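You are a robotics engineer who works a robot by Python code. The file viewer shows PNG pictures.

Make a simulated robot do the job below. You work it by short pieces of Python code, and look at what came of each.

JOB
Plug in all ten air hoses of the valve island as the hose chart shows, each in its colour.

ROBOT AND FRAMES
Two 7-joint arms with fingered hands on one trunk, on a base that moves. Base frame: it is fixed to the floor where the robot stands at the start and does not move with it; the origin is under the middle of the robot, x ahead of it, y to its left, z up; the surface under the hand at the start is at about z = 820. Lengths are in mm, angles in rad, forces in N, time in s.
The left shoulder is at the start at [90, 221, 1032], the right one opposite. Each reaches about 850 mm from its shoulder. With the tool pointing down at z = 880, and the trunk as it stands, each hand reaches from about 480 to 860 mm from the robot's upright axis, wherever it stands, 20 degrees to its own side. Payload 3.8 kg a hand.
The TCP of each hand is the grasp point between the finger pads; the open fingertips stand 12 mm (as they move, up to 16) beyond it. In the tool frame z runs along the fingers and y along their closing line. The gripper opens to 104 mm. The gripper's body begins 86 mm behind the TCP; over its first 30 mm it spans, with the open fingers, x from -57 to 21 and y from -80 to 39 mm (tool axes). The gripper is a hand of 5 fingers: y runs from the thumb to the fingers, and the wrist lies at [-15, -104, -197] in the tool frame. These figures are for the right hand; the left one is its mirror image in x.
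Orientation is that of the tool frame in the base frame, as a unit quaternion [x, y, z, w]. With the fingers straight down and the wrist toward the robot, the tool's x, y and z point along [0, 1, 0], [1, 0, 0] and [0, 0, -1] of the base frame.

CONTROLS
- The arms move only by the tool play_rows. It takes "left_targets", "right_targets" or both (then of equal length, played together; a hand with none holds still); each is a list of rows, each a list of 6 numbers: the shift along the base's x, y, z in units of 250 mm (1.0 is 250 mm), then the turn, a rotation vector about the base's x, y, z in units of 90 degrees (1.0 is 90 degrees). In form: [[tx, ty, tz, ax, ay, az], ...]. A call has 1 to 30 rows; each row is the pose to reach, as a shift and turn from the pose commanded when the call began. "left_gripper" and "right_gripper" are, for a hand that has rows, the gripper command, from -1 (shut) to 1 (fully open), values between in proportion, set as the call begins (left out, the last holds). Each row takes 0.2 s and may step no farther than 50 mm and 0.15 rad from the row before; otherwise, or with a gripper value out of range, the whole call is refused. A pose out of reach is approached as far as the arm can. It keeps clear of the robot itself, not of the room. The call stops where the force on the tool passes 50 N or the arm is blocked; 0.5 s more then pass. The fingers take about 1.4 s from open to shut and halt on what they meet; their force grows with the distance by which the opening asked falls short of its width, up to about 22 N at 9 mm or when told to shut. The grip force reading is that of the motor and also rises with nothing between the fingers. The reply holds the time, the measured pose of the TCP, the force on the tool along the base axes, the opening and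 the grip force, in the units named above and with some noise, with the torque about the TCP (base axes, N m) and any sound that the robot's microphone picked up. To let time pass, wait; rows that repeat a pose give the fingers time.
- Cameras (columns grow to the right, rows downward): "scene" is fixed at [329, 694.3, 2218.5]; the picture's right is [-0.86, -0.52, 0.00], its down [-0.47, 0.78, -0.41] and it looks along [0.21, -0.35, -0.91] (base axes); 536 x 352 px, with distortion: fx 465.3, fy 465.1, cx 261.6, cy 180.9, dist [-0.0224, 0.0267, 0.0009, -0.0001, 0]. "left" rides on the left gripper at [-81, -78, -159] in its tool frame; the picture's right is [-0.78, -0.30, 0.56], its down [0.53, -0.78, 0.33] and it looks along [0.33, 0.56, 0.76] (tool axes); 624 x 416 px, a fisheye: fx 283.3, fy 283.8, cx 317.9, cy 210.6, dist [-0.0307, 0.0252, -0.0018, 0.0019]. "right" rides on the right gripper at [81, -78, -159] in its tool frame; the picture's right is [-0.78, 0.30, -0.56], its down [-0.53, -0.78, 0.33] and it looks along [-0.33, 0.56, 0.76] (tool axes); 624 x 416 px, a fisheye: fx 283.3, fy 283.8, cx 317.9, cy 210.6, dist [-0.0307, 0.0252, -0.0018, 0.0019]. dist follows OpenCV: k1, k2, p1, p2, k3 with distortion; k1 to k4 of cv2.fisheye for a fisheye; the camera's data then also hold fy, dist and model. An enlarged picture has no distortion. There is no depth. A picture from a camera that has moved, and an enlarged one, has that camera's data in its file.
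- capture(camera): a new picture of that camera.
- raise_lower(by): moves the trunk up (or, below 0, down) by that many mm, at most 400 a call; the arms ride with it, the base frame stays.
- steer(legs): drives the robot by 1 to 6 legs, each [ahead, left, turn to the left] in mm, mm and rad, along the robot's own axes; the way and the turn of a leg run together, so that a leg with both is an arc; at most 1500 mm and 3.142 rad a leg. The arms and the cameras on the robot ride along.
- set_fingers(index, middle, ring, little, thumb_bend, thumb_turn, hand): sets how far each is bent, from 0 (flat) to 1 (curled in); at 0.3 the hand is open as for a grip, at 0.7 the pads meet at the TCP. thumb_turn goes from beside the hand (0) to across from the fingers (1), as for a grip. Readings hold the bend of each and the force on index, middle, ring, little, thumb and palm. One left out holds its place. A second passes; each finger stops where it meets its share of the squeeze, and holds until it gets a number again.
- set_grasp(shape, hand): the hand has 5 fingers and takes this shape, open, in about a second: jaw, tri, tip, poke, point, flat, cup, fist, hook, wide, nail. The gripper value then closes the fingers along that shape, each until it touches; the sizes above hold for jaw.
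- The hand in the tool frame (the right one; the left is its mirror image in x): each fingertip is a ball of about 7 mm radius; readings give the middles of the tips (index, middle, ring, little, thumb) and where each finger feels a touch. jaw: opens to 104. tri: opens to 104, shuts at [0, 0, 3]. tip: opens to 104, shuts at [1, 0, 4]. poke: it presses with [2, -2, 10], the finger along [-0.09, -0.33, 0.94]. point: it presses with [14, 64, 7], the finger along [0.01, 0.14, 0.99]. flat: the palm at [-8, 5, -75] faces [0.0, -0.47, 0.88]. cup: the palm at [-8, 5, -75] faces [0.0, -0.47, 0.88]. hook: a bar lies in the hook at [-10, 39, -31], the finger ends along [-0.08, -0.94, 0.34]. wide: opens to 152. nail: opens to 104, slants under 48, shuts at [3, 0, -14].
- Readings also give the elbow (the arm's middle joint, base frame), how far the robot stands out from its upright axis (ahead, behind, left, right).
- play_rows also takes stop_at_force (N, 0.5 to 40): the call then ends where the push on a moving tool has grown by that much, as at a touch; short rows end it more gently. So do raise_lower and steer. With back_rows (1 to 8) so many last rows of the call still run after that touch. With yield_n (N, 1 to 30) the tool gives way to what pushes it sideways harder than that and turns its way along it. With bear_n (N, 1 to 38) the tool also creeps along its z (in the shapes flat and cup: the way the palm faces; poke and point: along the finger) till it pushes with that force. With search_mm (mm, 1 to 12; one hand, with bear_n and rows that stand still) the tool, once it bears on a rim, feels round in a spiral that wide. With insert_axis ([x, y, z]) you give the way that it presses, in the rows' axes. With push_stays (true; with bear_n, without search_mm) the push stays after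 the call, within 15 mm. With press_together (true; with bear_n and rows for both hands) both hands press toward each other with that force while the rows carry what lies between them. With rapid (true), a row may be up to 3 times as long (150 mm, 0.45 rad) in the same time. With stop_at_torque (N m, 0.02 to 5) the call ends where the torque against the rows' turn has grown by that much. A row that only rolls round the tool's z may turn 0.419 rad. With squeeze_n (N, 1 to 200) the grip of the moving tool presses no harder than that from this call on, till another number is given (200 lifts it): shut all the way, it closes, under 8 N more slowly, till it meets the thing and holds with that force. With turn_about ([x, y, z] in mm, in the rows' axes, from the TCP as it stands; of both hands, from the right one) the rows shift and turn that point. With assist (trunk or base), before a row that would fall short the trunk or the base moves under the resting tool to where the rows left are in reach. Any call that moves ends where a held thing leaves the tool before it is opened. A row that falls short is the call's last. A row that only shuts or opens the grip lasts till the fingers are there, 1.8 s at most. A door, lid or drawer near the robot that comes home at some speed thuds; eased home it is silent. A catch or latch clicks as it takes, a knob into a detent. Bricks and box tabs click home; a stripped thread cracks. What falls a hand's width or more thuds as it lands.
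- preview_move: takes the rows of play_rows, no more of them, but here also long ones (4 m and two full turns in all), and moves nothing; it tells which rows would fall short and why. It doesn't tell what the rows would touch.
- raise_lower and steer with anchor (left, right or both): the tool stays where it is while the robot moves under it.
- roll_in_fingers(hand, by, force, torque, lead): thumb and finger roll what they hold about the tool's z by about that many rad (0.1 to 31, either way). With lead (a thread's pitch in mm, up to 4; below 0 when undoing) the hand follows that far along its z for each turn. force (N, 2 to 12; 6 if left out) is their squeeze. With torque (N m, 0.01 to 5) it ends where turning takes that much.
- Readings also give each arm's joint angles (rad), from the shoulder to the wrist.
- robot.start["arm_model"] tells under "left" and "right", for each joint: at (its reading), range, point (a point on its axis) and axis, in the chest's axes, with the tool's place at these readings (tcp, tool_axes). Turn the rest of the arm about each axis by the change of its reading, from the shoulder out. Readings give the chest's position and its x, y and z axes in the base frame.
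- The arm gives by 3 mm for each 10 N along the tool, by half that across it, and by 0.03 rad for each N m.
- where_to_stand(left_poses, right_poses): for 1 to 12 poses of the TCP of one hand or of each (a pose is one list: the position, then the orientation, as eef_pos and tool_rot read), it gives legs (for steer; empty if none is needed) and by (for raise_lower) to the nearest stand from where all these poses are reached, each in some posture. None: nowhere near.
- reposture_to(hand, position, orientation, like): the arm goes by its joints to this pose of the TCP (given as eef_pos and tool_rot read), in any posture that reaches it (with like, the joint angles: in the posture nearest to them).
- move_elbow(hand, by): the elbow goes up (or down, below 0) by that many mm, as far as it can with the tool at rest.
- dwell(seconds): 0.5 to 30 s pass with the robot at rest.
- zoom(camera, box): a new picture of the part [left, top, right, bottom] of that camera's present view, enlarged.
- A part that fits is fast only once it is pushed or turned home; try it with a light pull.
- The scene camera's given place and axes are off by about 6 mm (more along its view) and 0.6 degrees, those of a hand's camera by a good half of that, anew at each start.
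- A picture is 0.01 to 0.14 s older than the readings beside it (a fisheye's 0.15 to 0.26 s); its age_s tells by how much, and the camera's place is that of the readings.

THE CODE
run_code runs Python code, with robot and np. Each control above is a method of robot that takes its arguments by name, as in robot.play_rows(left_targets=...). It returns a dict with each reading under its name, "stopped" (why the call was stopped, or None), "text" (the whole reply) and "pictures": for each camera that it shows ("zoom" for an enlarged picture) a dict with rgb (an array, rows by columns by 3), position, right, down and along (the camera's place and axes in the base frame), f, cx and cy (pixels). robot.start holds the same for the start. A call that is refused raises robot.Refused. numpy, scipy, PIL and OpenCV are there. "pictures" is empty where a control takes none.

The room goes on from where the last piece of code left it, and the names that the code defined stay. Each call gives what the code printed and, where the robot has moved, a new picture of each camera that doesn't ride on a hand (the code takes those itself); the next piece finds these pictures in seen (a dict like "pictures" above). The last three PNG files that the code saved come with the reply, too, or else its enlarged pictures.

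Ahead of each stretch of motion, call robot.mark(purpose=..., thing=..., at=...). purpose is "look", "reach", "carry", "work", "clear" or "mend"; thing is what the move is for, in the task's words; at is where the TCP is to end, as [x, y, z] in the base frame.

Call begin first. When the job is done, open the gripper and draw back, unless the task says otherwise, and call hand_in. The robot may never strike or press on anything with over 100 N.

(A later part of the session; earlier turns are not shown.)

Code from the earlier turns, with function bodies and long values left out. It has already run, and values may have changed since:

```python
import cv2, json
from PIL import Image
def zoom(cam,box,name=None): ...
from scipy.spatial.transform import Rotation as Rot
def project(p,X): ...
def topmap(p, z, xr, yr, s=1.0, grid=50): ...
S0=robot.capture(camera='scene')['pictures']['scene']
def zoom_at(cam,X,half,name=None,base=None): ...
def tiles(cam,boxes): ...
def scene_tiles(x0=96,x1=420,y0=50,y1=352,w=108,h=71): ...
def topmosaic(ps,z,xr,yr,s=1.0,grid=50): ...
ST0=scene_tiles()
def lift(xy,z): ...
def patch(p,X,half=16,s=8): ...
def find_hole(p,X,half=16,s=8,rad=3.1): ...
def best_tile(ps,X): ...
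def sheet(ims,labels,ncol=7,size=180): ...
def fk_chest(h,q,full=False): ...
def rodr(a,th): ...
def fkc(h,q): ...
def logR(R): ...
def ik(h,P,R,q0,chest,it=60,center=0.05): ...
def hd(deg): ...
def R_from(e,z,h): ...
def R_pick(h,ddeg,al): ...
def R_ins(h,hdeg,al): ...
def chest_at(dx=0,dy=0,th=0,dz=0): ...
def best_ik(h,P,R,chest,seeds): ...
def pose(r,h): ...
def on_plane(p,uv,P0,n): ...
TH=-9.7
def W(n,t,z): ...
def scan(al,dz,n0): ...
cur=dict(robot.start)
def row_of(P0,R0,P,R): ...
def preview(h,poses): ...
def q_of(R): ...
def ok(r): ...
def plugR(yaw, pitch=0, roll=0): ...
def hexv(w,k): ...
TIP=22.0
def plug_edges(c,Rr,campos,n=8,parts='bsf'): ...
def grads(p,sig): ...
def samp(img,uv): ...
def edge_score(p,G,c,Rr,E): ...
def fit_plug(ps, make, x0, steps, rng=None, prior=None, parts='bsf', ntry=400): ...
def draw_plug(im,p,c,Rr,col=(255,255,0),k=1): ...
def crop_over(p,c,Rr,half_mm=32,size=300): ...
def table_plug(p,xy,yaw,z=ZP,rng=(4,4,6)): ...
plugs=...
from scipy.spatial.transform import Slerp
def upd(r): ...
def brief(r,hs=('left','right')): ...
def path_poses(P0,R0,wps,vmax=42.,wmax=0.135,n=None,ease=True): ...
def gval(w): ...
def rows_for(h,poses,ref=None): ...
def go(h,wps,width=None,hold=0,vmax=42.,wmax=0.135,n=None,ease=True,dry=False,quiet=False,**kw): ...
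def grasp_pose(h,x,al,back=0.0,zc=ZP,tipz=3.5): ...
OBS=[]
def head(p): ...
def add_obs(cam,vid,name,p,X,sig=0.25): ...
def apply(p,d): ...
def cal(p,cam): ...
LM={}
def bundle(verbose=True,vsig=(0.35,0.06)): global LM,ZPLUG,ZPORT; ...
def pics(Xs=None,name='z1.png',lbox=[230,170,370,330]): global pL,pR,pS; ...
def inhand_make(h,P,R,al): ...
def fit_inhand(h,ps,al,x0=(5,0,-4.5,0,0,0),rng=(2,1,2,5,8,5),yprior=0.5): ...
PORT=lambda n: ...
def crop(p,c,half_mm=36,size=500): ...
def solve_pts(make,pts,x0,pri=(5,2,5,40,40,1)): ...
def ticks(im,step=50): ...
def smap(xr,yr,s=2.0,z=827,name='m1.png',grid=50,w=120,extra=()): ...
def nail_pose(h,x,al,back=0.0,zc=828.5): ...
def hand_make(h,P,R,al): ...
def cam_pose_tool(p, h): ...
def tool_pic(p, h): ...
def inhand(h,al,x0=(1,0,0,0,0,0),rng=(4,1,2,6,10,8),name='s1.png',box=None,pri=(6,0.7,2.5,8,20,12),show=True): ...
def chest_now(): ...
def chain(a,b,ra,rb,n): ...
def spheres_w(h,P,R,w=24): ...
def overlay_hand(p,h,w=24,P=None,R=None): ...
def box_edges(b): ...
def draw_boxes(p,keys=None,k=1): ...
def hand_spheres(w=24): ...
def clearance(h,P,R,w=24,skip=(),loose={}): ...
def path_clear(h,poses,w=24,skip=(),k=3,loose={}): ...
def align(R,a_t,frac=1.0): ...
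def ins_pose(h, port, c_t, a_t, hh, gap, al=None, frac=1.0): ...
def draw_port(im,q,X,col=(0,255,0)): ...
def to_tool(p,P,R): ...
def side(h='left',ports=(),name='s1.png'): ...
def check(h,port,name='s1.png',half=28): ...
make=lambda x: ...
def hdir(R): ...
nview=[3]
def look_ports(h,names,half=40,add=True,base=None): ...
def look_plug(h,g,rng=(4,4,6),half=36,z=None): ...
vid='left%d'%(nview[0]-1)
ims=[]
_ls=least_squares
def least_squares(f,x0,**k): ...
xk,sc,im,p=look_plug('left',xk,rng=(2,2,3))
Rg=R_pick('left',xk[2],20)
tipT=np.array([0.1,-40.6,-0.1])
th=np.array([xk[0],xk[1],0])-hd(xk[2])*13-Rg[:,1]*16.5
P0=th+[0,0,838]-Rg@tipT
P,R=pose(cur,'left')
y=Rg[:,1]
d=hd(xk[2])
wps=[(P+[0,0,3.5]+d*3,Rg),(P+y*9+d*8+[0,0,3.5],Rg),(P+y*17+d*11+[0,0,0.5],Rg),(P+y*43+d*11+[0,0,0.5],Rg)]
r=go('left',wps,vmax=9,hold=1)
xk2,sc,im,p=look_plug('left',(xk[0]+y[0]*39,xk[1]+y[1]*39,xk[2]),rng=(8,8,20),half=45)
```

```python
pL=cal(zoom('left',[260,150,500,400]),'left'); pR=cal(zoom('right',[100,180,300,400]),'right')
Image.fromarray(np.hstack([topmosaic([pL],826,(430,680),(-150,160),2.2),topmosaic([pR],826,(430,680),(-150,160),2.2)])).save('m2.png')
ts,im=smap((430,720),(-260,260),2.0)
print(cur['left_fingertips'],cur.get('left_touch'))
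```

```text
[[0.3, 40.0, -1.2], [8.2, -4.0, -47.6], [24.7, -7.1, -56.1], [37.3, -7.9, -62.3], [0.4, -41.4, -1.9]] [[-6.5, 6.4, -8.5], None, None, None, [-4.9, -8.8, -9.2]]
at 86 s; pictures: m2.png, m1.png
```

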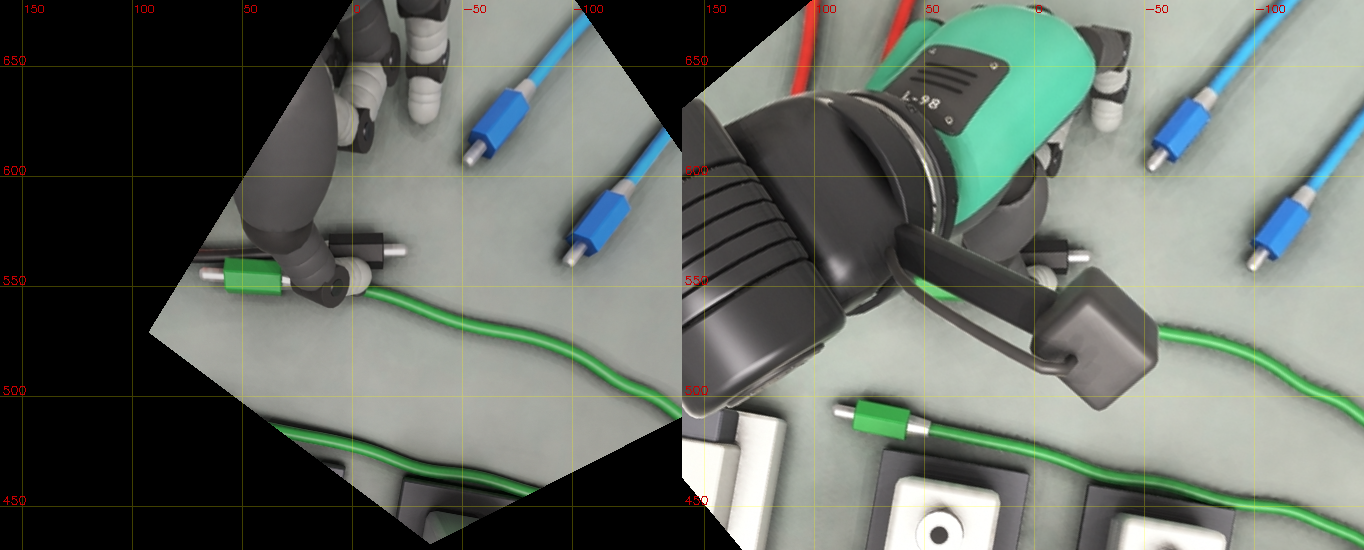

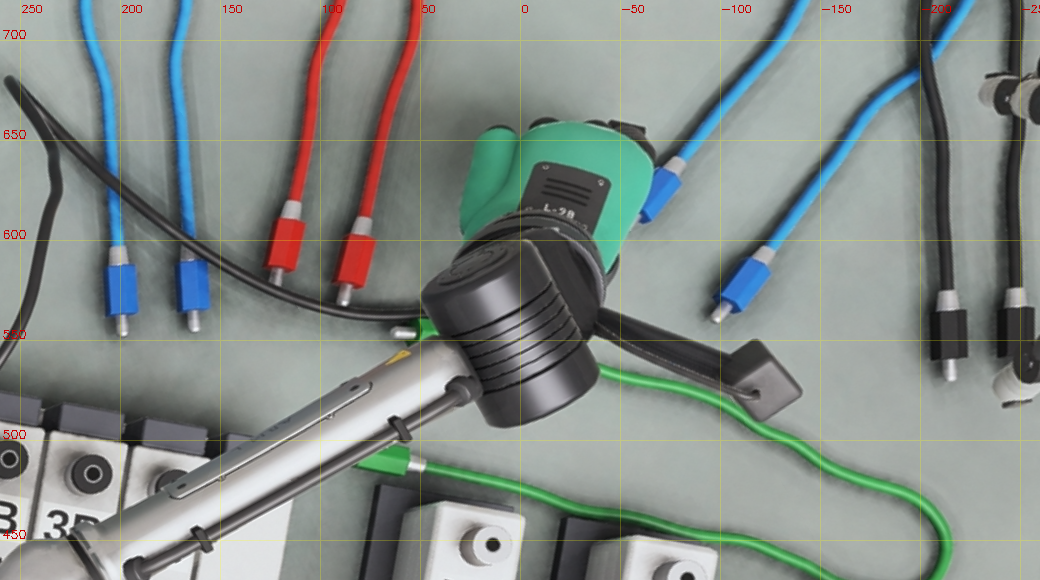

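```python
P,R=pose(cur,'left')
robot.mark(purpose='mend',thing='draw the green hose back',at=[float(v) for v in P+[-44,8,-1]])
r=go('left',[(P+[-6,1,-1],Rg),(P+[-44,8,-1],Rg)],vmax=10,hold=1); print(r['left_fingertips'])
pL=cal(zoom('left',[260,150,500,400]),'left')
Image.fromarray(np.hstack([cv2.resize(pL['rgb'],(550,550)),topmosaic([pL],826,(430,680),(-150,160),2.2)])).save('m2.png')
```

```text
t 87.1 stopped None
  left pos [546.0, -7.7, 831.7] F [0.7, 0.3, 3.7] w 65.1 ff [0.0, 0.0, 0.0, 0.0, 0.0, 0.1] q [1.44, 0.68, -1.15, 1.92, 1.08, -1.13, 0.89]
  > left joints allow a turn about the tool's z of: [3.142, -2.618]
[[0.3, 40.0, -1.2], [8.2, -4.0, -47.6], [24.7, -7.1, -56.1], [37.3, -7.9, -62.3], [0.9, -38.4, -1.6]]
at 87 s; pictures: scene, m2.png
```

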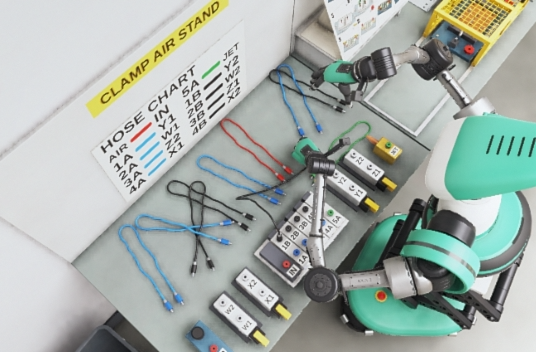

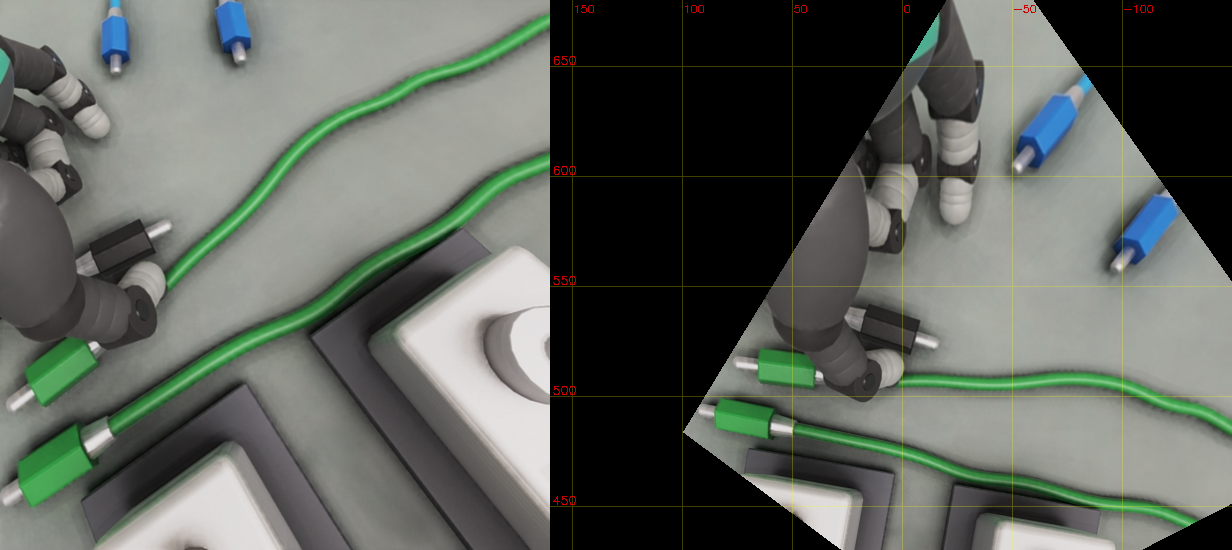

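```python
P,R=pose(cur,'left')
Ra=R_pick('left',256,24); Rb=R_pick('left',271,24); tT=np.array([-2.0,-23.0,-15.5])
robot.mark(purpose='reach',thing='black hose plug for Y2',at=[float(v) for v in np.array([551,1,829.])-Rb@tT])
Pa=np.array([511,12,846.])-Ra@tT; print(Pa,P)
r=go('left',[(P+[0,0,4],R),(Pa,Ra)],width=30,vmax=8,hold=1); print(r['left_fingertips'])
P,R=pose(cur,'left'); print('thumb',(P+R@np.array(r['left_fingertips'][4])).round(1))
pL=cal(zoom('left',[220,150,460,400]),'left')
Image.fromarray(np.hstack([cv2.resize(pL['rgb'],(550,550)),topmosaic([pL],826,(430,680),(-150,160),2.2)])).save('m2.png')
```

```text
[532.23363826   2.0914651  831.02657212] [546.   -7.7 831.7]
t 88.8 stopped None
  left pos [532.6, 2.4, 830.5] F [-0.3, 0.0, -0.9] w 29.5 ff [0.0, 0.0, 0.1, 0.1, 0.1, 0.0] q [1.4, 0.76, -1.14, 2.04, 0.99, -1.12, 1.11]
  > left joints allow a turn about the tool's z of: [3.491, -2.269]
[[-1.9, 22.6, -13.8], [8.2, -4.0, -47.6], [24.7, -6.8, -55.7], [36.6, -9.6, -62.0], [-2.1, -21.3, -15.3]]
thumb [512.9  11.7 845.3]
at 89 s; pictures: scene, m2.png
```

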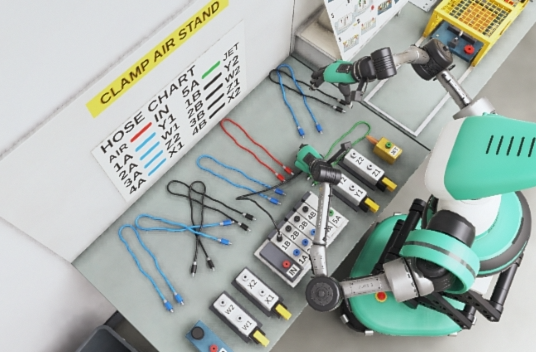

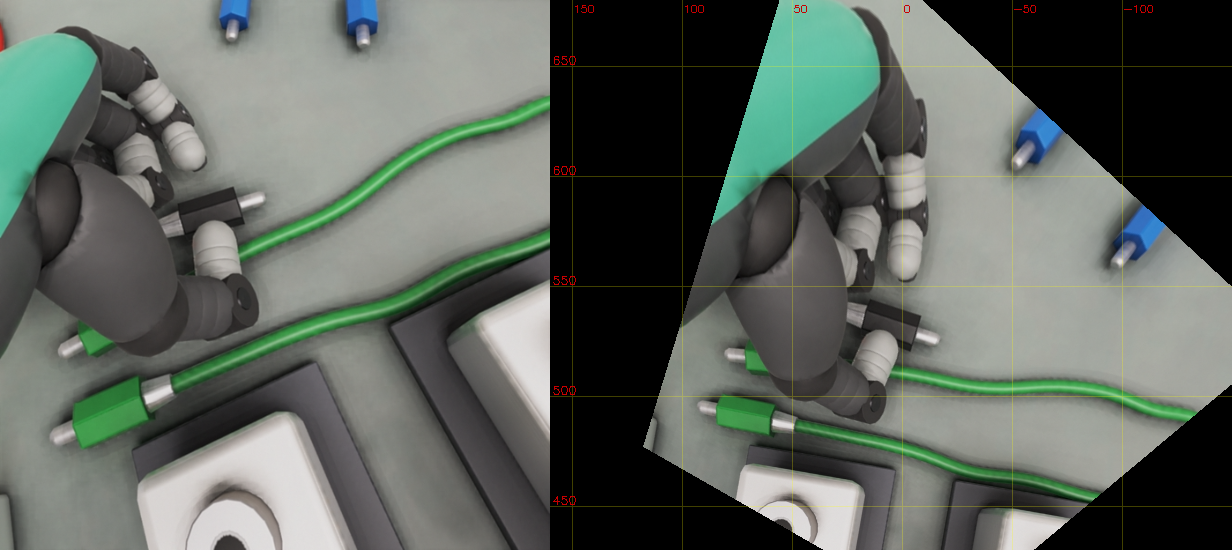

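```python
tT=np.array([-2.1,-21.8,-15.4]); Rm=R_pick('left',262,24)
wps=[(np.array([513.5,10.5,836.5])-Ra@tT,Ra),(np.array([530,7,836.0])-Rm@tT,Rm),(np.array([549,3,835.0])-Rb@tT,Rb),(np.array([551,2.5,832.5])-Rb@tT,Rb)]
print(path_clear('left',path_poses(P,R,wps,vmax=4,wmax=0.04),w=44,k=3))
r=go('left',wps,vmax=10,wmax=0.06)
r=go('left',[(np.array([551,2.5,826.0])-Rb@tT,Rb)],vmax=3.5,stop_at_force=2.5); print(r['left_fingertips'])
P,R=pose(cur,'left'); print('thumb',(P+R@np.array(r['left_fingertips'][4])).round(1))
c_t,a_t,x,im=inhand('left',24,x0=(4,-6,0,0,0,0),rng=(5,3,2,15,5,8),pri=(8,20,1.5,20,5,12),box=[245,200,365,320],name=None)
Image.fromarray(np.hstack([cv2.resize(zoom('left',[220,170,380,350])['rgb'],(520,520)),im])).save('s1.png')
```

```text
[(4.4, 'table', 'idx', 14), (10.5, 'Y', 'thumb', 2), (19.3, 'cY2', 'thumb', 0)]
t 90.7 stopped None
  left pos [572.7, -1.9, 819.4] F [-1.6, 0.2, 2.2] w 30.1 ff [0.0, 0.1, 0.0, 0.0, 0.0, 0.0] q [1.4, 0.65, -1.16, 1.94, 0.78, -1.22, 1.36]
  > left joints allow a turn about the tool's z of: [3.665, -2.094]
t 91.8 stopped stopped in row 2 (left hand): the force on the tool changed by as much as was asked; the commanded pose now lies on the row's line, as far along as the tool got
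  left pos [572.7, -1.5, 819.0] F [0.4, 0.8, 2.9] w 30.1 ff [0.1, 0.1, 0.1, 0.0, 0.1, 0.0] q [1.39, 0.65, -1.16, 1.94, 0.78, -1.22, 1.36]
  > left joints allow a turn about the tool's z of: [3.665, -2.094]
  > stopped in row 2 (left hand): the force on the tool changed by as much as was asked; the commanded pose now lies on the row's line, as far along as the tool got
[[-1.9, 22.6, -13.8], [8.8, -4.2, -46.9], [24.7, -6.8, -55.7], [36.4, -8.6, -62.1], [-1.5, -22.9, -14.7]]
thumb [549.8   2.8 833.1]
in hand [-0.6 -7.4 -2.9 -9.   4.8  0.4] score 0.30 centre [ -1.4  -8.1 -10.1] axis [-0.865 -0.156  0.476] alpha 28.4
at 92 s; pictures: scene, s1.png
```

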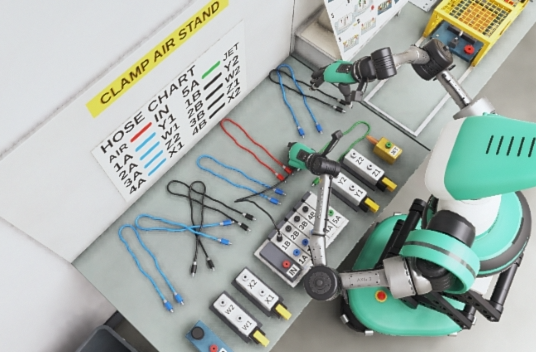

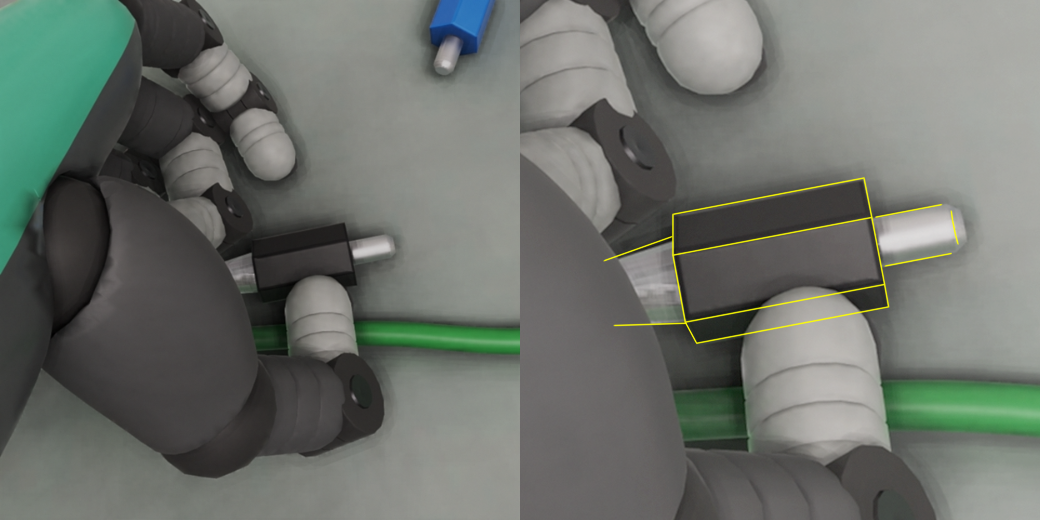

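```python
P,R=pose(cur,'left'); d=hd(271)
r=go('left',[(P-d*3+[0,0,2],R),(P-d*7-R[:,1]*2+[0,0,0.5],R),(P-d*7-R[:,1]*2+[0,0,-1.2],R)],vmax=3,ease=False)
r=upd(robot.play_rows(left_targets=[[0,0,0,0,0,0]],left_gripper=-1)); brief(r,['left']); print(r['left_fingertips'],r['left_finger_force'])
c_t,a_t,x,im=inhand('left',24,x0=(2,0,0,0,0,0),rng=(5,1,3,10,8,8),name=None)
Image.fromarray(np.hstack([cv2.resize(zoom('left',[220,170,380,350])['rgb'],(520,520)),im])).save('s1.png')
```

```text
t 93.2 stopped None
  left pos [570.7, 5.1, 818.0] F [0.6, -1.1, 3.9] w 30.3 ff [0.1, 0.0, 0.0, 0.0, 0.0, 0.1] q [1.38, 0.68, -1.15, 1.96, 0.78, -1.22, 1.36]
  > left joints allow a turn about the tool's z of: [3.665, -2.094]
t 94.7 stopped None
  left pos [569.7, 6.2, 818.0] F [-1.7, 0.8, 3.6] w 7.2 ff [19.1, 0.0, 0.1, 0.0, 18.5, 0.0] q [1.38, 0.68, -1.15, 1.96, 0.78, -1.22, 1.36]
  > left_mean force: [-1.21, -0.17, 3.92]
  > left_touch: [[-5.2, 4.9, -7.9], -, -, -, [-5.7, -10.1, -7.7]]
  > right_mean force: [-0.06, -0.06, -0.25]
  > left joints allow a turn about the tool's z of: [3.665, -2.094]
[[-4.7, 10.1, -13.3], [8.6, -4.2, -50.0], [24.8, -6.6, -57.9], [35.5, -7.9, -64.2], [-3.2, -14.8, -14.3]] 21.3
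in hand [ 5.8 -0.7 -4.8 -2.3  2.5  2.9] score 0.37 centre [-6.6 -1.4 -5.7] axis [-0.894 -0.04   0.446] alpha 26.5
at 95 s; pictures: scene, s1.png
```

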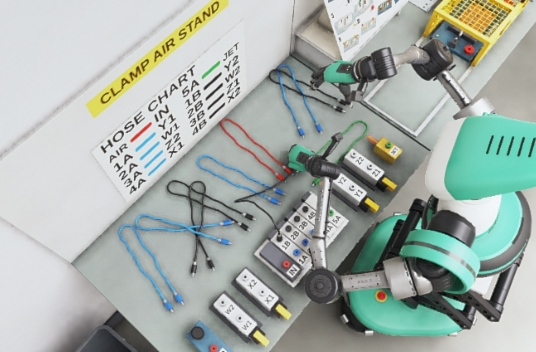

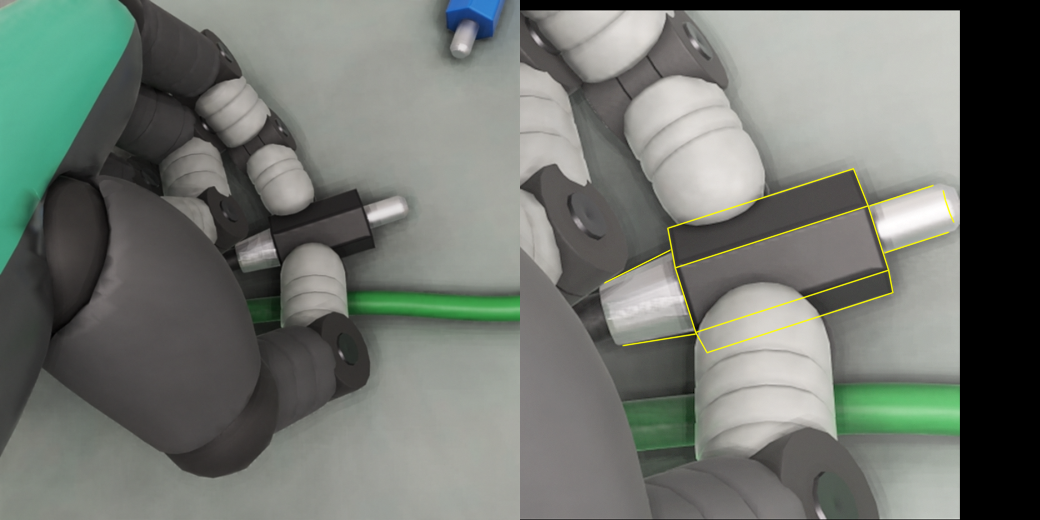

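```python
robot.mark(purpose='carry',thing='black hose plug to Y2',at=[455,40,905])
r=upd(robot.play_rows(left_targets=[[0,0,z/250,0,0,0] for z in (4,12,22,30)])); brief(r,['left']); print(r['left_fingertips'],r['left_finger_force'])
c_t,a_t,x,im=inhand('left',24,x0=x,rng=(3,1,3,8,10,8),name=None)
Image.fromarray(np.hstack([cv2.resize(zoom('left',[220,170,440,390])['rgb'],(520,520)),im])).save('s1.png')
for hand in ['left']:
  for hh in [5,-5,-15,-22]:
    for dz in [0,100,180]:
        Ri=R_ins(hand,TH+hh,18); Pi=LM['Y2']+[0,0,12]-Ri@c_t; ch=chest_now(); ch=(ch[0]+[0,0,dz],ch[1])
        q,e,m,pts=ik(hand,Pi,Ri,[1.0,1.0,-0.5,2.0,2.0,-1.2,-1.8],ch)
        print(hh,dz,round(e),round(m,2),q.round(2),'elbow',pts[3].round(),clearance(hand,Pi,Ri)[:2] if dz==0 else '')
```

```text
t 96.3 stopped None
  left pos [570.9, 3.4, 847.3] F [0.0, -0.4, 0.5] w 5.2 ff [11.8, 0.1, 0.1, 0.0, 10.2, 0.1] q [1.42, 0.66, -1.12, 1.97, 0.83, -1.27, 1.35]
  > left_touch: [[-2.5, 5.3, -7.6], -, -, -, [-6.2, -9.8, -6.5]]
  > left joints allow a turn about the tool's z of: [3.665, -2.094]
[[-3.5, 10.1, -11.3], [8.5, -1.5, -59.5], [24.4, -4.0, -66.5], [37.1, -6.7, -71.0], [-3.2, -14.8, -14.3]] 10.4
in hand [ 6.  -0.7 -5.6 -1.2 -1.6  2.9] score 0.32 centre [-6.4 -1.4 -5. ] axis [-0.924 -0.021  0.381] alpha 22.4
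5 0 161 0.0 [ 0.53  0.98 -0.6   2.51  0.31 -0.83 -0.69] elbow [158. 455. 862.] [(10.8, 'cY2', 'thumb'), (20.5, 'cY1', 'palm')]
5 100 11 0.0 [ 0.14  0.8  -0.58  2.51  0.13 -0.57 -0.95] elbow [ 85. 419. 912.] 
5 180 0 0.19 [-0.03  0.67 -0.55  2.32  0.17 -0.34 -1.19] elbow [ 42. 391. 974.] 
-5 0 108 0.0 [ 0.55  1.11 -0.53  2.51  0.67 -0.6  -0.9 ] elbow [154. 476. 896.] [(10.8, 'cY2', 'thumb'), (17.9, 'cY1', 'palm')]
-5 100 0 0.03 [ 0.22  0.95 -0.55  2.48  0.55 -0.42 -1.2 ] elbow [105. 450. 945.] 
-5 180 0 0.23 [ 0.12  0.87 -0.62  2.29  0.66 -0.24 -1.5 ] elbow [  83.  433. 1005.] 
-15 0 32 0.0 [ 0.64  1.19 -0.55  2.51  1.19 -0.44 -1.35] elbow [158. 488. 923.] [(10.8, 'cY2', 'thumb'), (17.8, 'cY1', 'palm')]
-15 100 0 0.1 [ 0.4   1.11 -0.66  2.41  1.19 -0.29 -1.69] elbow [132. 475. 986.] 
-15 180 0 0.29 [ 0.3   1.   -0.73  2.22  1.56 -0.22 -2.27] elbow [ 117.  457. 1034.] 
-22 0 0 0.03 [ 0.59  1.15 -0.46  2.48  1.6  -0.52 -1.77] elbow [157. 482. 910.] [(5.3, 'isl', 'cam'), (10.8, 'cY2', 'thumb')]
-22 100 0 0.17 [ 0.33  1.03 -0.51  2.35  1.64 -0.46 -2.17] elbow [125. 465. 968.] 
-22 180 0 0.35 [ 0.13  0.79 -0.43  2.16  1.67 -0.59 -2.51] elbow [ 85. 420. 992.]
at 96 s; pictures: scene, s1.png
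```

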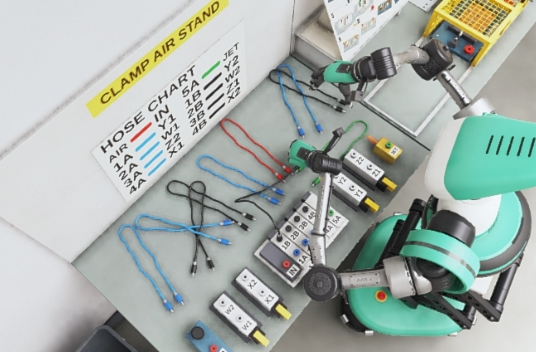

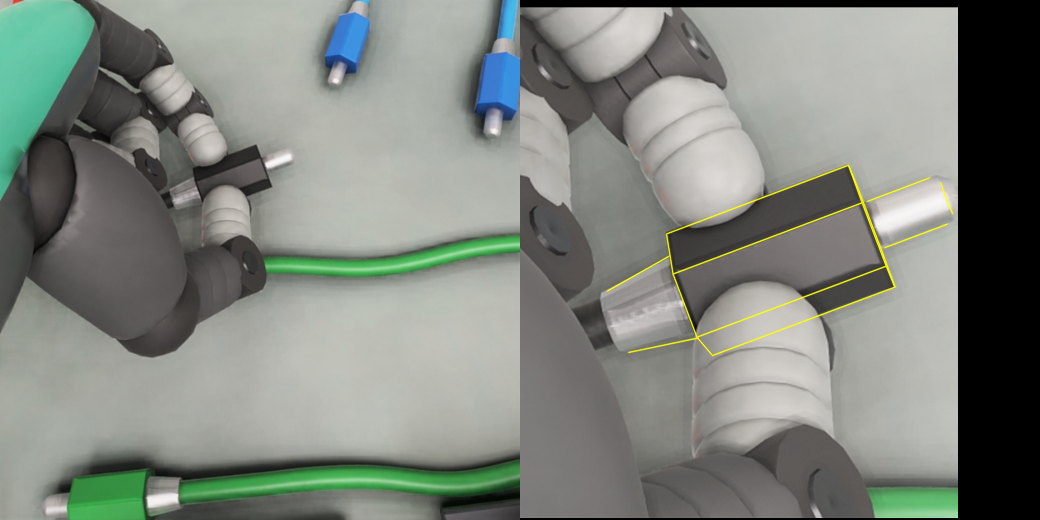

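```python
pL=cal(zoom('left',[250,150,520,416]),'left')
ts,im=smap((430,720),(-260,260),2.0)
Image.fromarray(topmosaic([pL],824,(430,680),(-150,160),2.2)).save('m2.png')
```

```text
at 96 s; pictures: m1.png, m2.png
```

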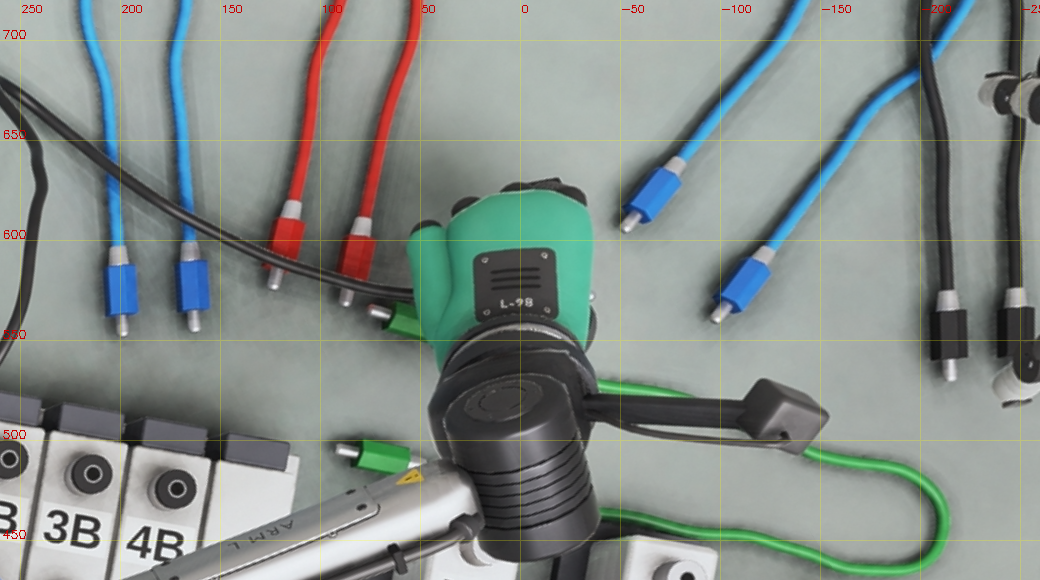

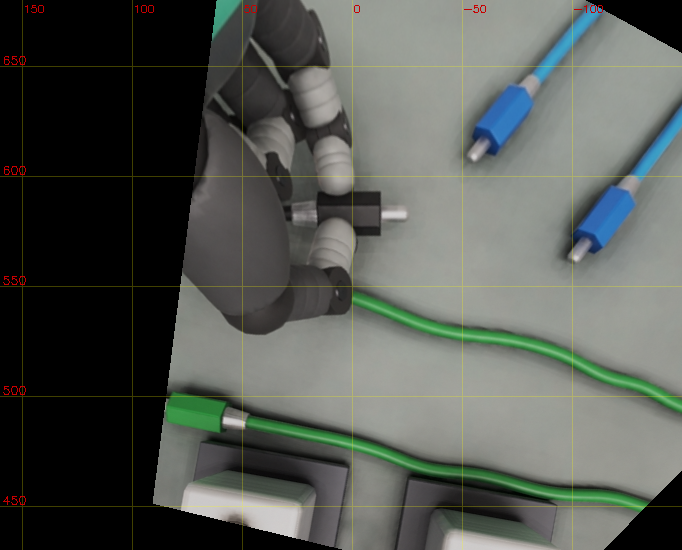

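```python
P,R=pose(cur,'left'); Rn=R_pick('left',252,23); cT=np.array([-6.4,-1.4,-5.5])
Pn=np.array([603,-7,828.0])-Rn@cT; print(Pn)
robot.mark(purpose='mend',thing='seat the pinch deeper on the black plug',at=[float(v) for v in Pn-[0,0,6]])
r=go('left',[(Pn+[-4,1,12],Rn),(Pn,Rn)],vmax=14,wmax=0.09)
P,R=pose(cur,'left')
r=go('left',[(P+hd(252)*1.5+[0,0,-1],R),(P+hd(252)*1.5+[0,0,-10],R)],width=20,vmax=2.5,stop_at_force=3); print(r['left_fingertips'])
c_t,a_t,x,im=inhand('left',23,x0=(4,-2,0,0,0,0),rng=(5,3,2,10,5,8),pri=(8,20,1.5,20,5,12),name=None)
Image.fromarray(np.hstack([cv2.resize(zoom('left',[220,170,400,370])['rgb'],(520,520)),im])).save('s1.png')
```

```text
[605.48788556  -3.87357072 820.43654408]
t 98.2 stopped None
  left pos [604.6, -1.8, 819.8] F [-0.4, 1.2, 0.2] w 5.2 ff [11.8, 0.1, 0.1, 0.0, 10.6, 0.0] q [1.43, 0.61, -1.13, 1.7, 1.1, -1.05, 0.82]
  > left_touch: [[-3.6, 4.7, -8.4], -, -, -, [-6.3, -10.3, -7.1]]
  > left joints allow a turn about the tool's z of: [1.92, -2.269]
t 99.8 stopped stopped in row 6 (left hand): the force on the tool changed by as much as was asked; the commanded pose now lies on the row's line, as far along as the tool got
  left pos [604.8, -4.3, 814.8] F [-0.4, -0.9, -0.6] w 22.4 ff [0.1, 0.0, 0.0, 0.0, 0.0, 0.0] q [1.42, 0.61, -1.13, 1.69, 1.09, -1.04, 0.82]
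  > left joints allow a turn about the tool's z of: [1.92, -2.269]
  > stopped in row 6 (left hand): the force on the tool changed by as much as was asked; the commanded pose now lies on the row's line, as far along as the tool got
[[-1.6, 17.1, -13.6], [8.3, -3.1, -48.1], [24.7, -6.3, -57.0], [35.7, -8.5, -62.2], [-1.8, -19.8, -14.8]]
in hand [ 5.5 -1.6 -0.1  0.5 -0.3  5.1] score 0.36 centre [ -8.2  -2.3 -10.3] axis [-0.923  0.009  0.385] alpha 22.7
at 100 s; pictures: scene, s1.png
```

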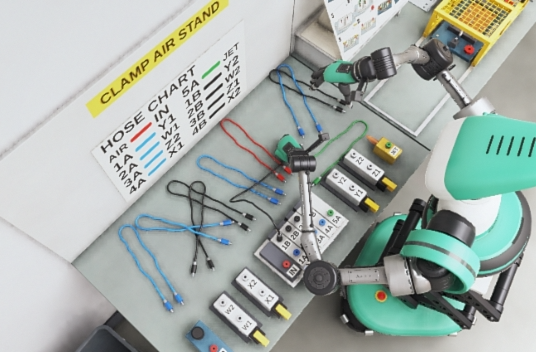

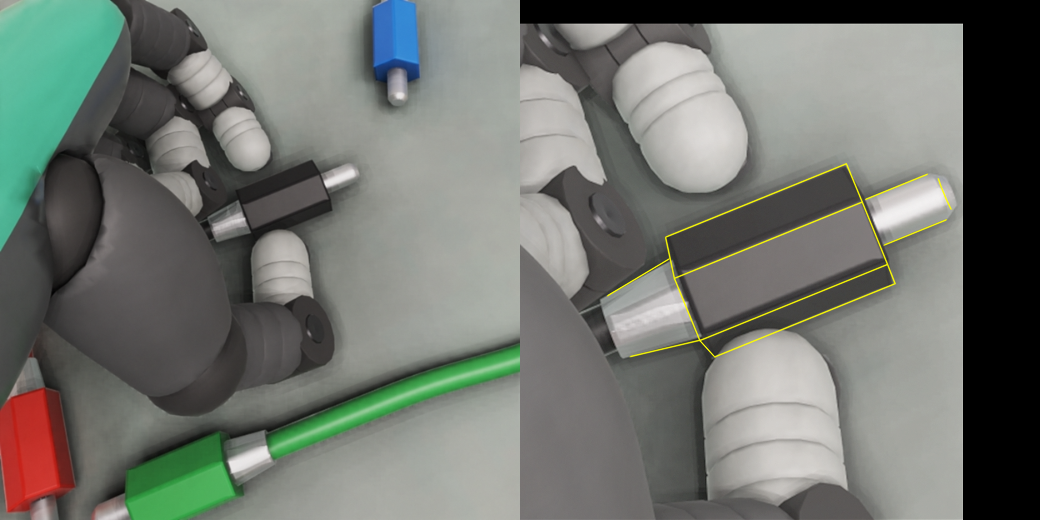

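```python
P,R=pose(cur,'left')
r=go('left',[(P+hd(252)*1.5+[0,0,-1.5],R)],width=0,n=1); print(r['left_fingertips'],r['left_finger_force'])
robot.mark(purpose='carry',thing='black hose plug to Y2',at=[455,40,905])
P,R=pose(cur,'left')
r=go('left',[(P+[0,0,12],R),(P+[-12,0,50],R)],vmax=16); print(r['left_fingertips'],r['left_finger_force'])
c_t,a_t,x,im=inhand('left',23,x0=(4,0,0,0,0,0),rng=(3,1,3,8,10,8),name='s1.png')
```

```text
t 100.9 stopped None
  left pos [603.7, -5.0, 815.1] F [0.4, 0.1, 1.2] w 12.1 ff [4.9, 0.0, 0.1, 0.0, 4.9, 0.1] q [1.42, 0.61, -1.14, 1.7, 1.09, -1.04, 0.82]
  > left_touch: [[-3.0, 6.5, -13.6], -, -, -, [-0.8, -9.0, -14.2]]
  > left joints allow a turn about the tool's z of: [1.92, -2.269]
[[-2.3, 12.0, -13.1], [8.3, -3.1, -48.1], [25.8, -7.1, -56.1], [35.7, -8.5, -62.2], [-3.4, -15.0, -15.3]] 15.9
t 102.7 stopped None
  left pos [591.4, -4.9, 863.3] F [-0.1, -0.2, 0.1] w 9.9 ff [8.9, 0.0, 0.0, 0.0, 8.9, 0.0] q [1.48, 0.62, -1.09, 1.76, 1.13, -1.14, 0.86]
  > left_touch: [[-3.8, 6.0, -15.4], -, -, -, [-1.9, -9.4, -13.5]]
  > left joints allow a turn about the tool's z of: [2.094, -1.571]
[[-3.7, 9.5, -15.1], [8.4, -1.7, -59.3], [25.3, -3.6, -66.9], [37.1, -5.4, -71.0], [-3.0, -13.3, -16.0]] 10.1
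in hand [ 5.3  0.4  0.8  3.1  1.  17.5] score 0.37 centre [ -8.4  -0.3 -11.2] axis [-0.912  0.054  0.406] alpha 23.9
at 103 s; pictures: scene, s1.png
```

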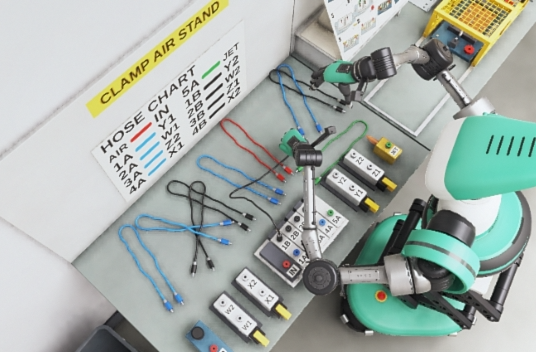

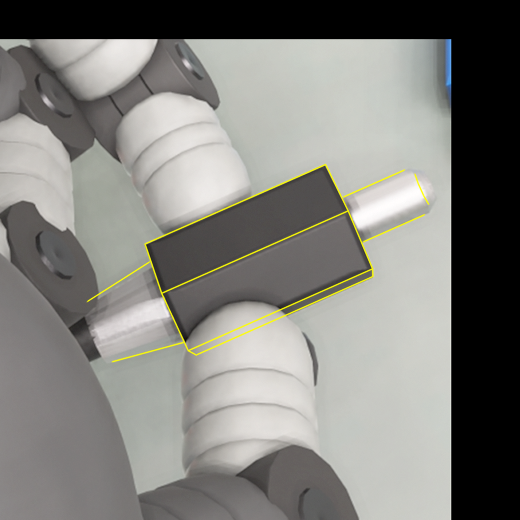

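```python
r=upd(robot.play_rows(left_targets=[[0,0,0,0,0,0]],left_gripper=-1,squeeze_n=200)); brief(r,['left']); print(r['left_fingertips'],r['left_finger_force'],r['left_bend'])
c_t,a_t,x,im=inhand('left',23,x0=x,rng=(3,1,3,8,10,15),name='s1.png',pri=(6,0.7,2.5,8,20,40))
```

```text
t 103.0 stopped None
  left pos [591.7, -4.6, 863.2] F [-0.7, -0.1, -0.2] w 9.9 ff [9.0, 0.0, 0.0, 0.1, 9.0, 0.0] q [1.48, 0.62, -1.09, 1.76, 1.13, -1.14, 0.86]
  > left_mean force: [-0.21, 0.11, 0.2]
  > left_touch: [[-3.8, 5.5, -14.5], -, -, -, [-2.4, -9.6, -14.3]]
  > right_mean force: [0.15, -0.61, 0.02]
  > left joints allow a turn about the tool's z of: [2.094, -1.571]
[[-3.7, 9.5, -15.1], [8.4, -1.7, -59.3], [25.3, -3.6, -66.9], [37.1, -5.4, -71.0], [-3.0, -13.3, -16.0]] 9.9 [0.75, 1.0, 1.0, 1.0, 0.5, 1.0]
in hand [ 5.4  0.4  0.9  2.4 -0.2 19.5] score 0.38 centre [ -8.5  -0.3 -11.3] axis [-0.921  0.041  0.387] alpha 22.8
at 103 s; pictures: scene, s1.png
```

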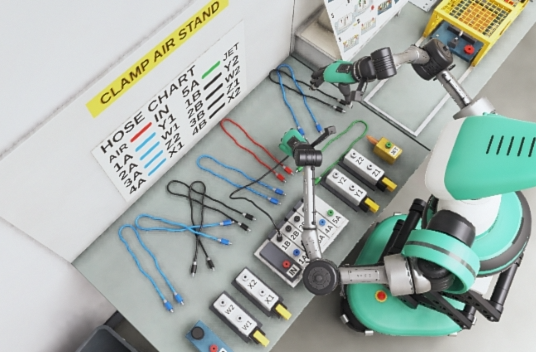

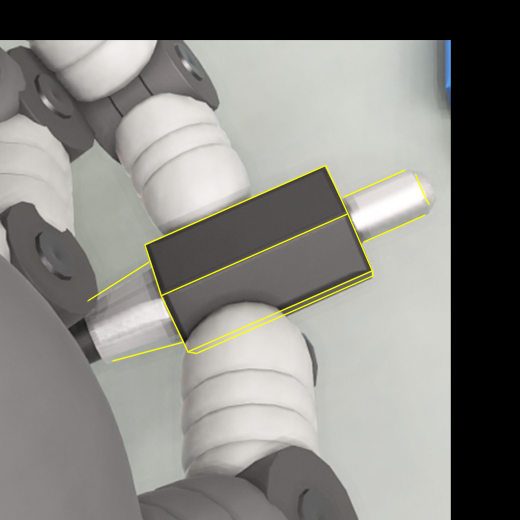

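```python
r=upd(robot.play_rows(left_targets=[[0,0,0,0,0,0]],left_gripper=gval(3.3))); brief(r,['left']); print(r['left_fingertips'],r['left_finger_force'],r['left_bend'])
```

```text
t 103.5 stopped None
  left pos [591.7, -4.7, 863.0] F [-1.1, 0.1, 0.3] w 9.8 ff [8.3, 0.0, 0.0, 0.0, 8.3, 0.1] q [1.48, 0.62, -1.09, 1.76, 1.13, -1.14, 0.86]
  > left_mean force: [-0.13, -0.12, 0.03]
  > left_touch: [[-3.3, 6.0, -15.2], -, -, -, [-2.2, -9.3, -14.3]]
  > right_mean force: [0.04, -0.06, 0.52]
  > left joints allow a turn about the tool's z of: [2.094, -1.571]
[[-2.4, 11.0, -14.2], [8.4, -1.7, -59.3], [25.3, -3.6, -66.9], [37.1, -5.4, -71.0], [-3.0, -13.3, -16.0]] 7.9 [0.75, 1.0, 1.0, 1.0, 0.5, 1.0]
at 104 s; pictures: scene
```

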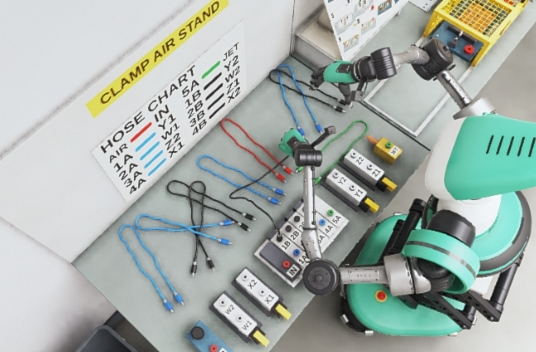

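```python
P,R=pose(cur,'left')
r=go('left',[(P+[-25,5,12],R)],width=0,n=2,quiet=True)
r=upd(robot.raise_lower(by=150)); brief(r); print(r['chest position'],r['chest axes'],r['trunk travel left (down, up)'],r['left_finger_force'],r['stands out'])
c_t,a_t,x,im=inhand('left',23,x0=x,rng=(3,1,3,8,10,15),name='s1.png',pri=(6,0.7,2.5,8,20,40))
for hh in [5,-5,-15,-22]:
    Ri=R_ins('left',TH+hh,20); Pi=LM['Y2']+[0,0,12]-Ri@c_t
    q,e,m,pts=ik('left',Pi,Ri,[1.0,1.0,-0.5,2.0,2.0,-1.2,-1.8],chest_now())
    print(hh,round(e),round(m,2),q.round(2),'elbow',pts[3].round(),clearance('left',Pi,Ri)[:2])
```

```text
t 107.2 stopped None
  left pos [568.1, 1.1, 1023.7] F [0.5, 1.2, -0.2] w 8.8 ff [9.0, 0.0, 0.0, 0.1, 8.8, 0.1] q [1.1, 0.45, -0.82, 1.62, 1.0, -1.27, 0.67]
  right pos [550.4, -59.1, 1255.9] F [0.9, 0.8, -0.1] w 103.8 ff [0.0, 0.0, 0.0, 0.0, 0.0, 0.1] q [2.01, 0.45, -1.28, 1.45, -1.86, 1.69, -2.19]
  > left_touch: [[-5.4, 5.7, -14.6], -, -, -, [-1.9, -9.9, -14.0]]
[-2.3, 0.3, 1201.4] [[0.9958, 0.0, -0.0915], [0.0, 1.0, 0.0], [0.0915, 0.0, 0.9958]] [-273.0, 184.0] 10.2 [626.0, 316.0, 408.0, 397.0]
in hand [ 5.5 -0.4  1.8 -0.4  0.4 30.3] score 0.37 centre [ -9.   -1.1 -12. ] axis [-0.917 -0.007  0.398] alpha 23.4
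5 0 0.31 [ 0.09  0.71 -0.65  2.2   0.29 -0.42 -1.09] elbow [ 62. 399. 965.] [(10.6, 'cY2', 'thumb'), (22.4, 'cY1', 'palm')]
-5 0 0.37 [ 0.25  0.86 -0.76  2.15  0.8  -0.29 -1.44] elbow [ 91. 430. 999.] [(10.6, 'cY2', 'thumb'), (20.3, 'cY1', 'palm')]
-15 0 0.44 [ 0.33  0.9  -0.76  2.07  1.56 -0.36 -2.16] elbow [ 104.  437. 1011.] [(10.6, 'cY2', 'thumb'), (15.4, 'isl', 'cam')]
-22 0 0.51 [ 0.24  0.78 -0.58  2.    1.71 -0.61 -2.39] elbow [ 94. 416. 986.] [(-0.7, 'isl', 'cam'), (10.6, 'cY2', 'thumb')]
at 108 s; pictures: scene, s1.png
```

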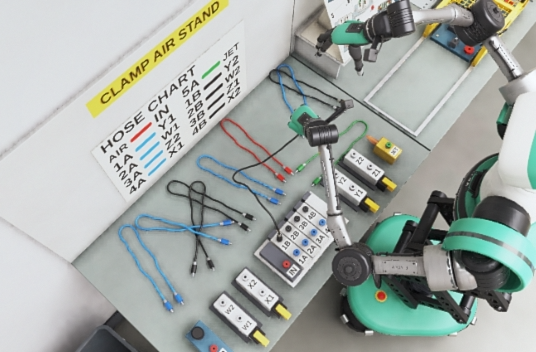

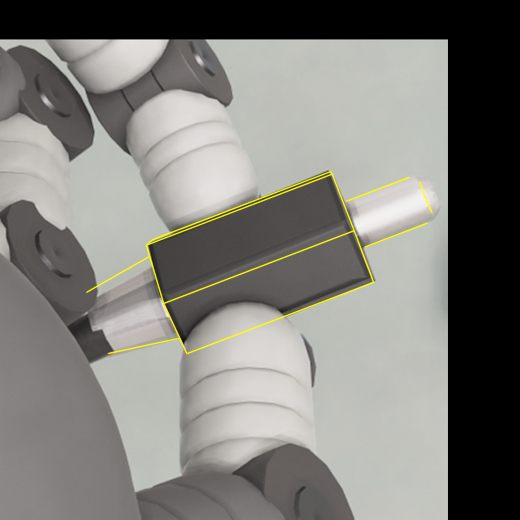

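```python
P,R=pose(cur,'left')
Ph,Rh=ins_pose('left','Y2',c_t,a_t,-8,12,al=21,frac=0.0); mid=Slerp([0,1],Rot.from_matrix([R,Rh]))
wps=[(Ph+[18,-5,60],mid(0.85).as_matrix()),(Ph,Rh)]
print(path_clear('left',path_poses(P,R,wps,vmax=10,wmax=0.04),k=4)); r=go('left',wps,dry=True)
if ok(r):
    r=go('left',wps,hold=1,wmax=0.12); print(r['left_fingertips'],r['left_finger_force'],r['left_elbow'])
    c_t,a_t,x,im=inhand('left',23,x0=x,rng=(3,1,3,8,14,15),name=None,pri=(6,0.7,2.5,8,20,40))
    P,R=pose(cur,'left'); print('tip',(P+R@(c_t+TIP*a_t)-LM['Y2']).round(1),'axis',(R@a_t).round(3))
    Image.fromarray(np.hstack([cv2.resize(im,(624,624)),side('left',['Y2','Y1','Z2'],None)])).save('s1.png')
```

```text
[(32.5, 'cY2', 'thumb', 54), (37.9, 'isl', 'cam', 54), (43.3, 'cY1', 'palm', 54), (44.5, 'Y', 'thumb', 54)]
18 rows: every row is in reach
t 112.8 stopped None
  left pos [453.7, 35.7, 923.1] F [-0.4, 0.4, -0.3] w 9.5 ff [9.1, 0.0, 0.0, 0.0, 9.3, 0.0] q [0.75, 1.07, -1.24, 2.19, 0.32, -0.18, -0.68]
  > left_touch: [[-4.4, 5.3, -15.2], -, -, -, [-3.6, -9.1, -14.6]]
  > left joints allow a turn about the tool's z of: [3.491, -1.745]
[[-3.4, 10.2, -15.3], [8.4, -1.7, -59.3], [25.3, -3.6, -66.9], [37.1, -5.4, -71.0], [-3.4, -13.3, -15.0]] 9.6 [143.8, 461.7, 1072.7]
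in hand [ 5.7  0.5  1.7  7.6 -3.6 23.9] score 0.32 centre [ -9.1  -0.2 -11.8] axis [-0.935  0.132  0.329] alpha 19.2
tip [-4.3 -4.1 12.9] axis [-0.07  -0.118 -0.991]
at 113 s; pictures: scene, s1.png
```

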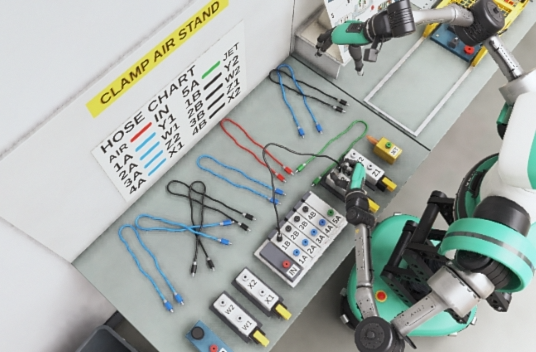

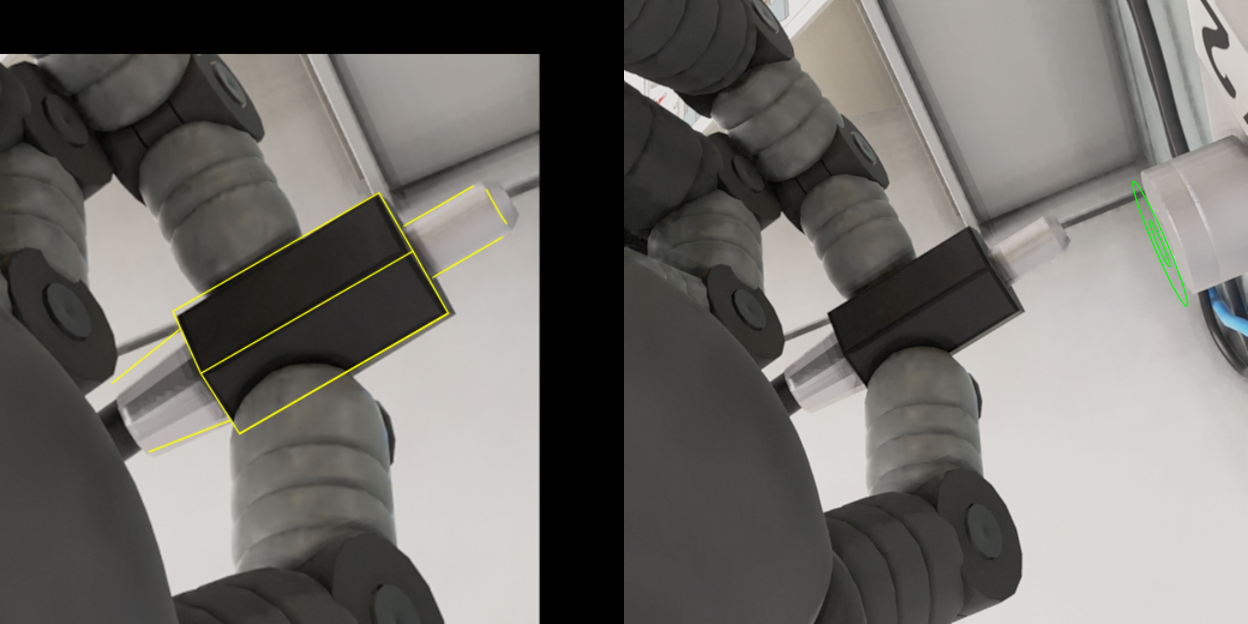

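```python
TIP=23.0
_pe=plug_edges
def frame(a):
    s=np.cross([0,0,1.],a); s/=np.linalg.norm(s); return np.array([a,s,np.cross(a,s)]).T
def two_view(h,al,x,name='s1.png',half=34):
    P,R=pose(cur,h); make=hand_make(h,np.zeros(3),np.eye(3),al); c,Rr=make(x)
    qL=tool_pic(zoom(h,[262,208,358,304] if h=='left' else [278,208,374,304]),h); qS=to_tool(cal(zoom_at('scene',P+R@c,44,None,S0),'scene'),P,R)
    cs=[crop(qL,c,half,560),crop(qS,c,half,560)]; ims=[]
    for q in cs:
        im=ticks((255*(q['rgb']/255.)**0.6).astype(np.uint8))
        for m in (TIP,12,-12,-22):
            u,v=project(q,c+Rr[:,0]*m); cv2.drawMarker(im,(int(u),int(v)),(0,255,0),cv2.MARKER_CROSS,12,1)
        print([project(q,c+Rr[:,0]*m).round().astype(int).tolist() for m in (TIP,12,-12,-22)]); ims.append(im)
    Image.fromarray(np.hstack(ims)).save(name); return cs,make
cs,make=two_view('left',23,x)
```

```text
[[444, 186], [366, 231], [194, 329], [122, 371]]
[[273, 348], [276, 316], [284, 244], [287, 213]]
at 113 s; pictures: s1.png
```

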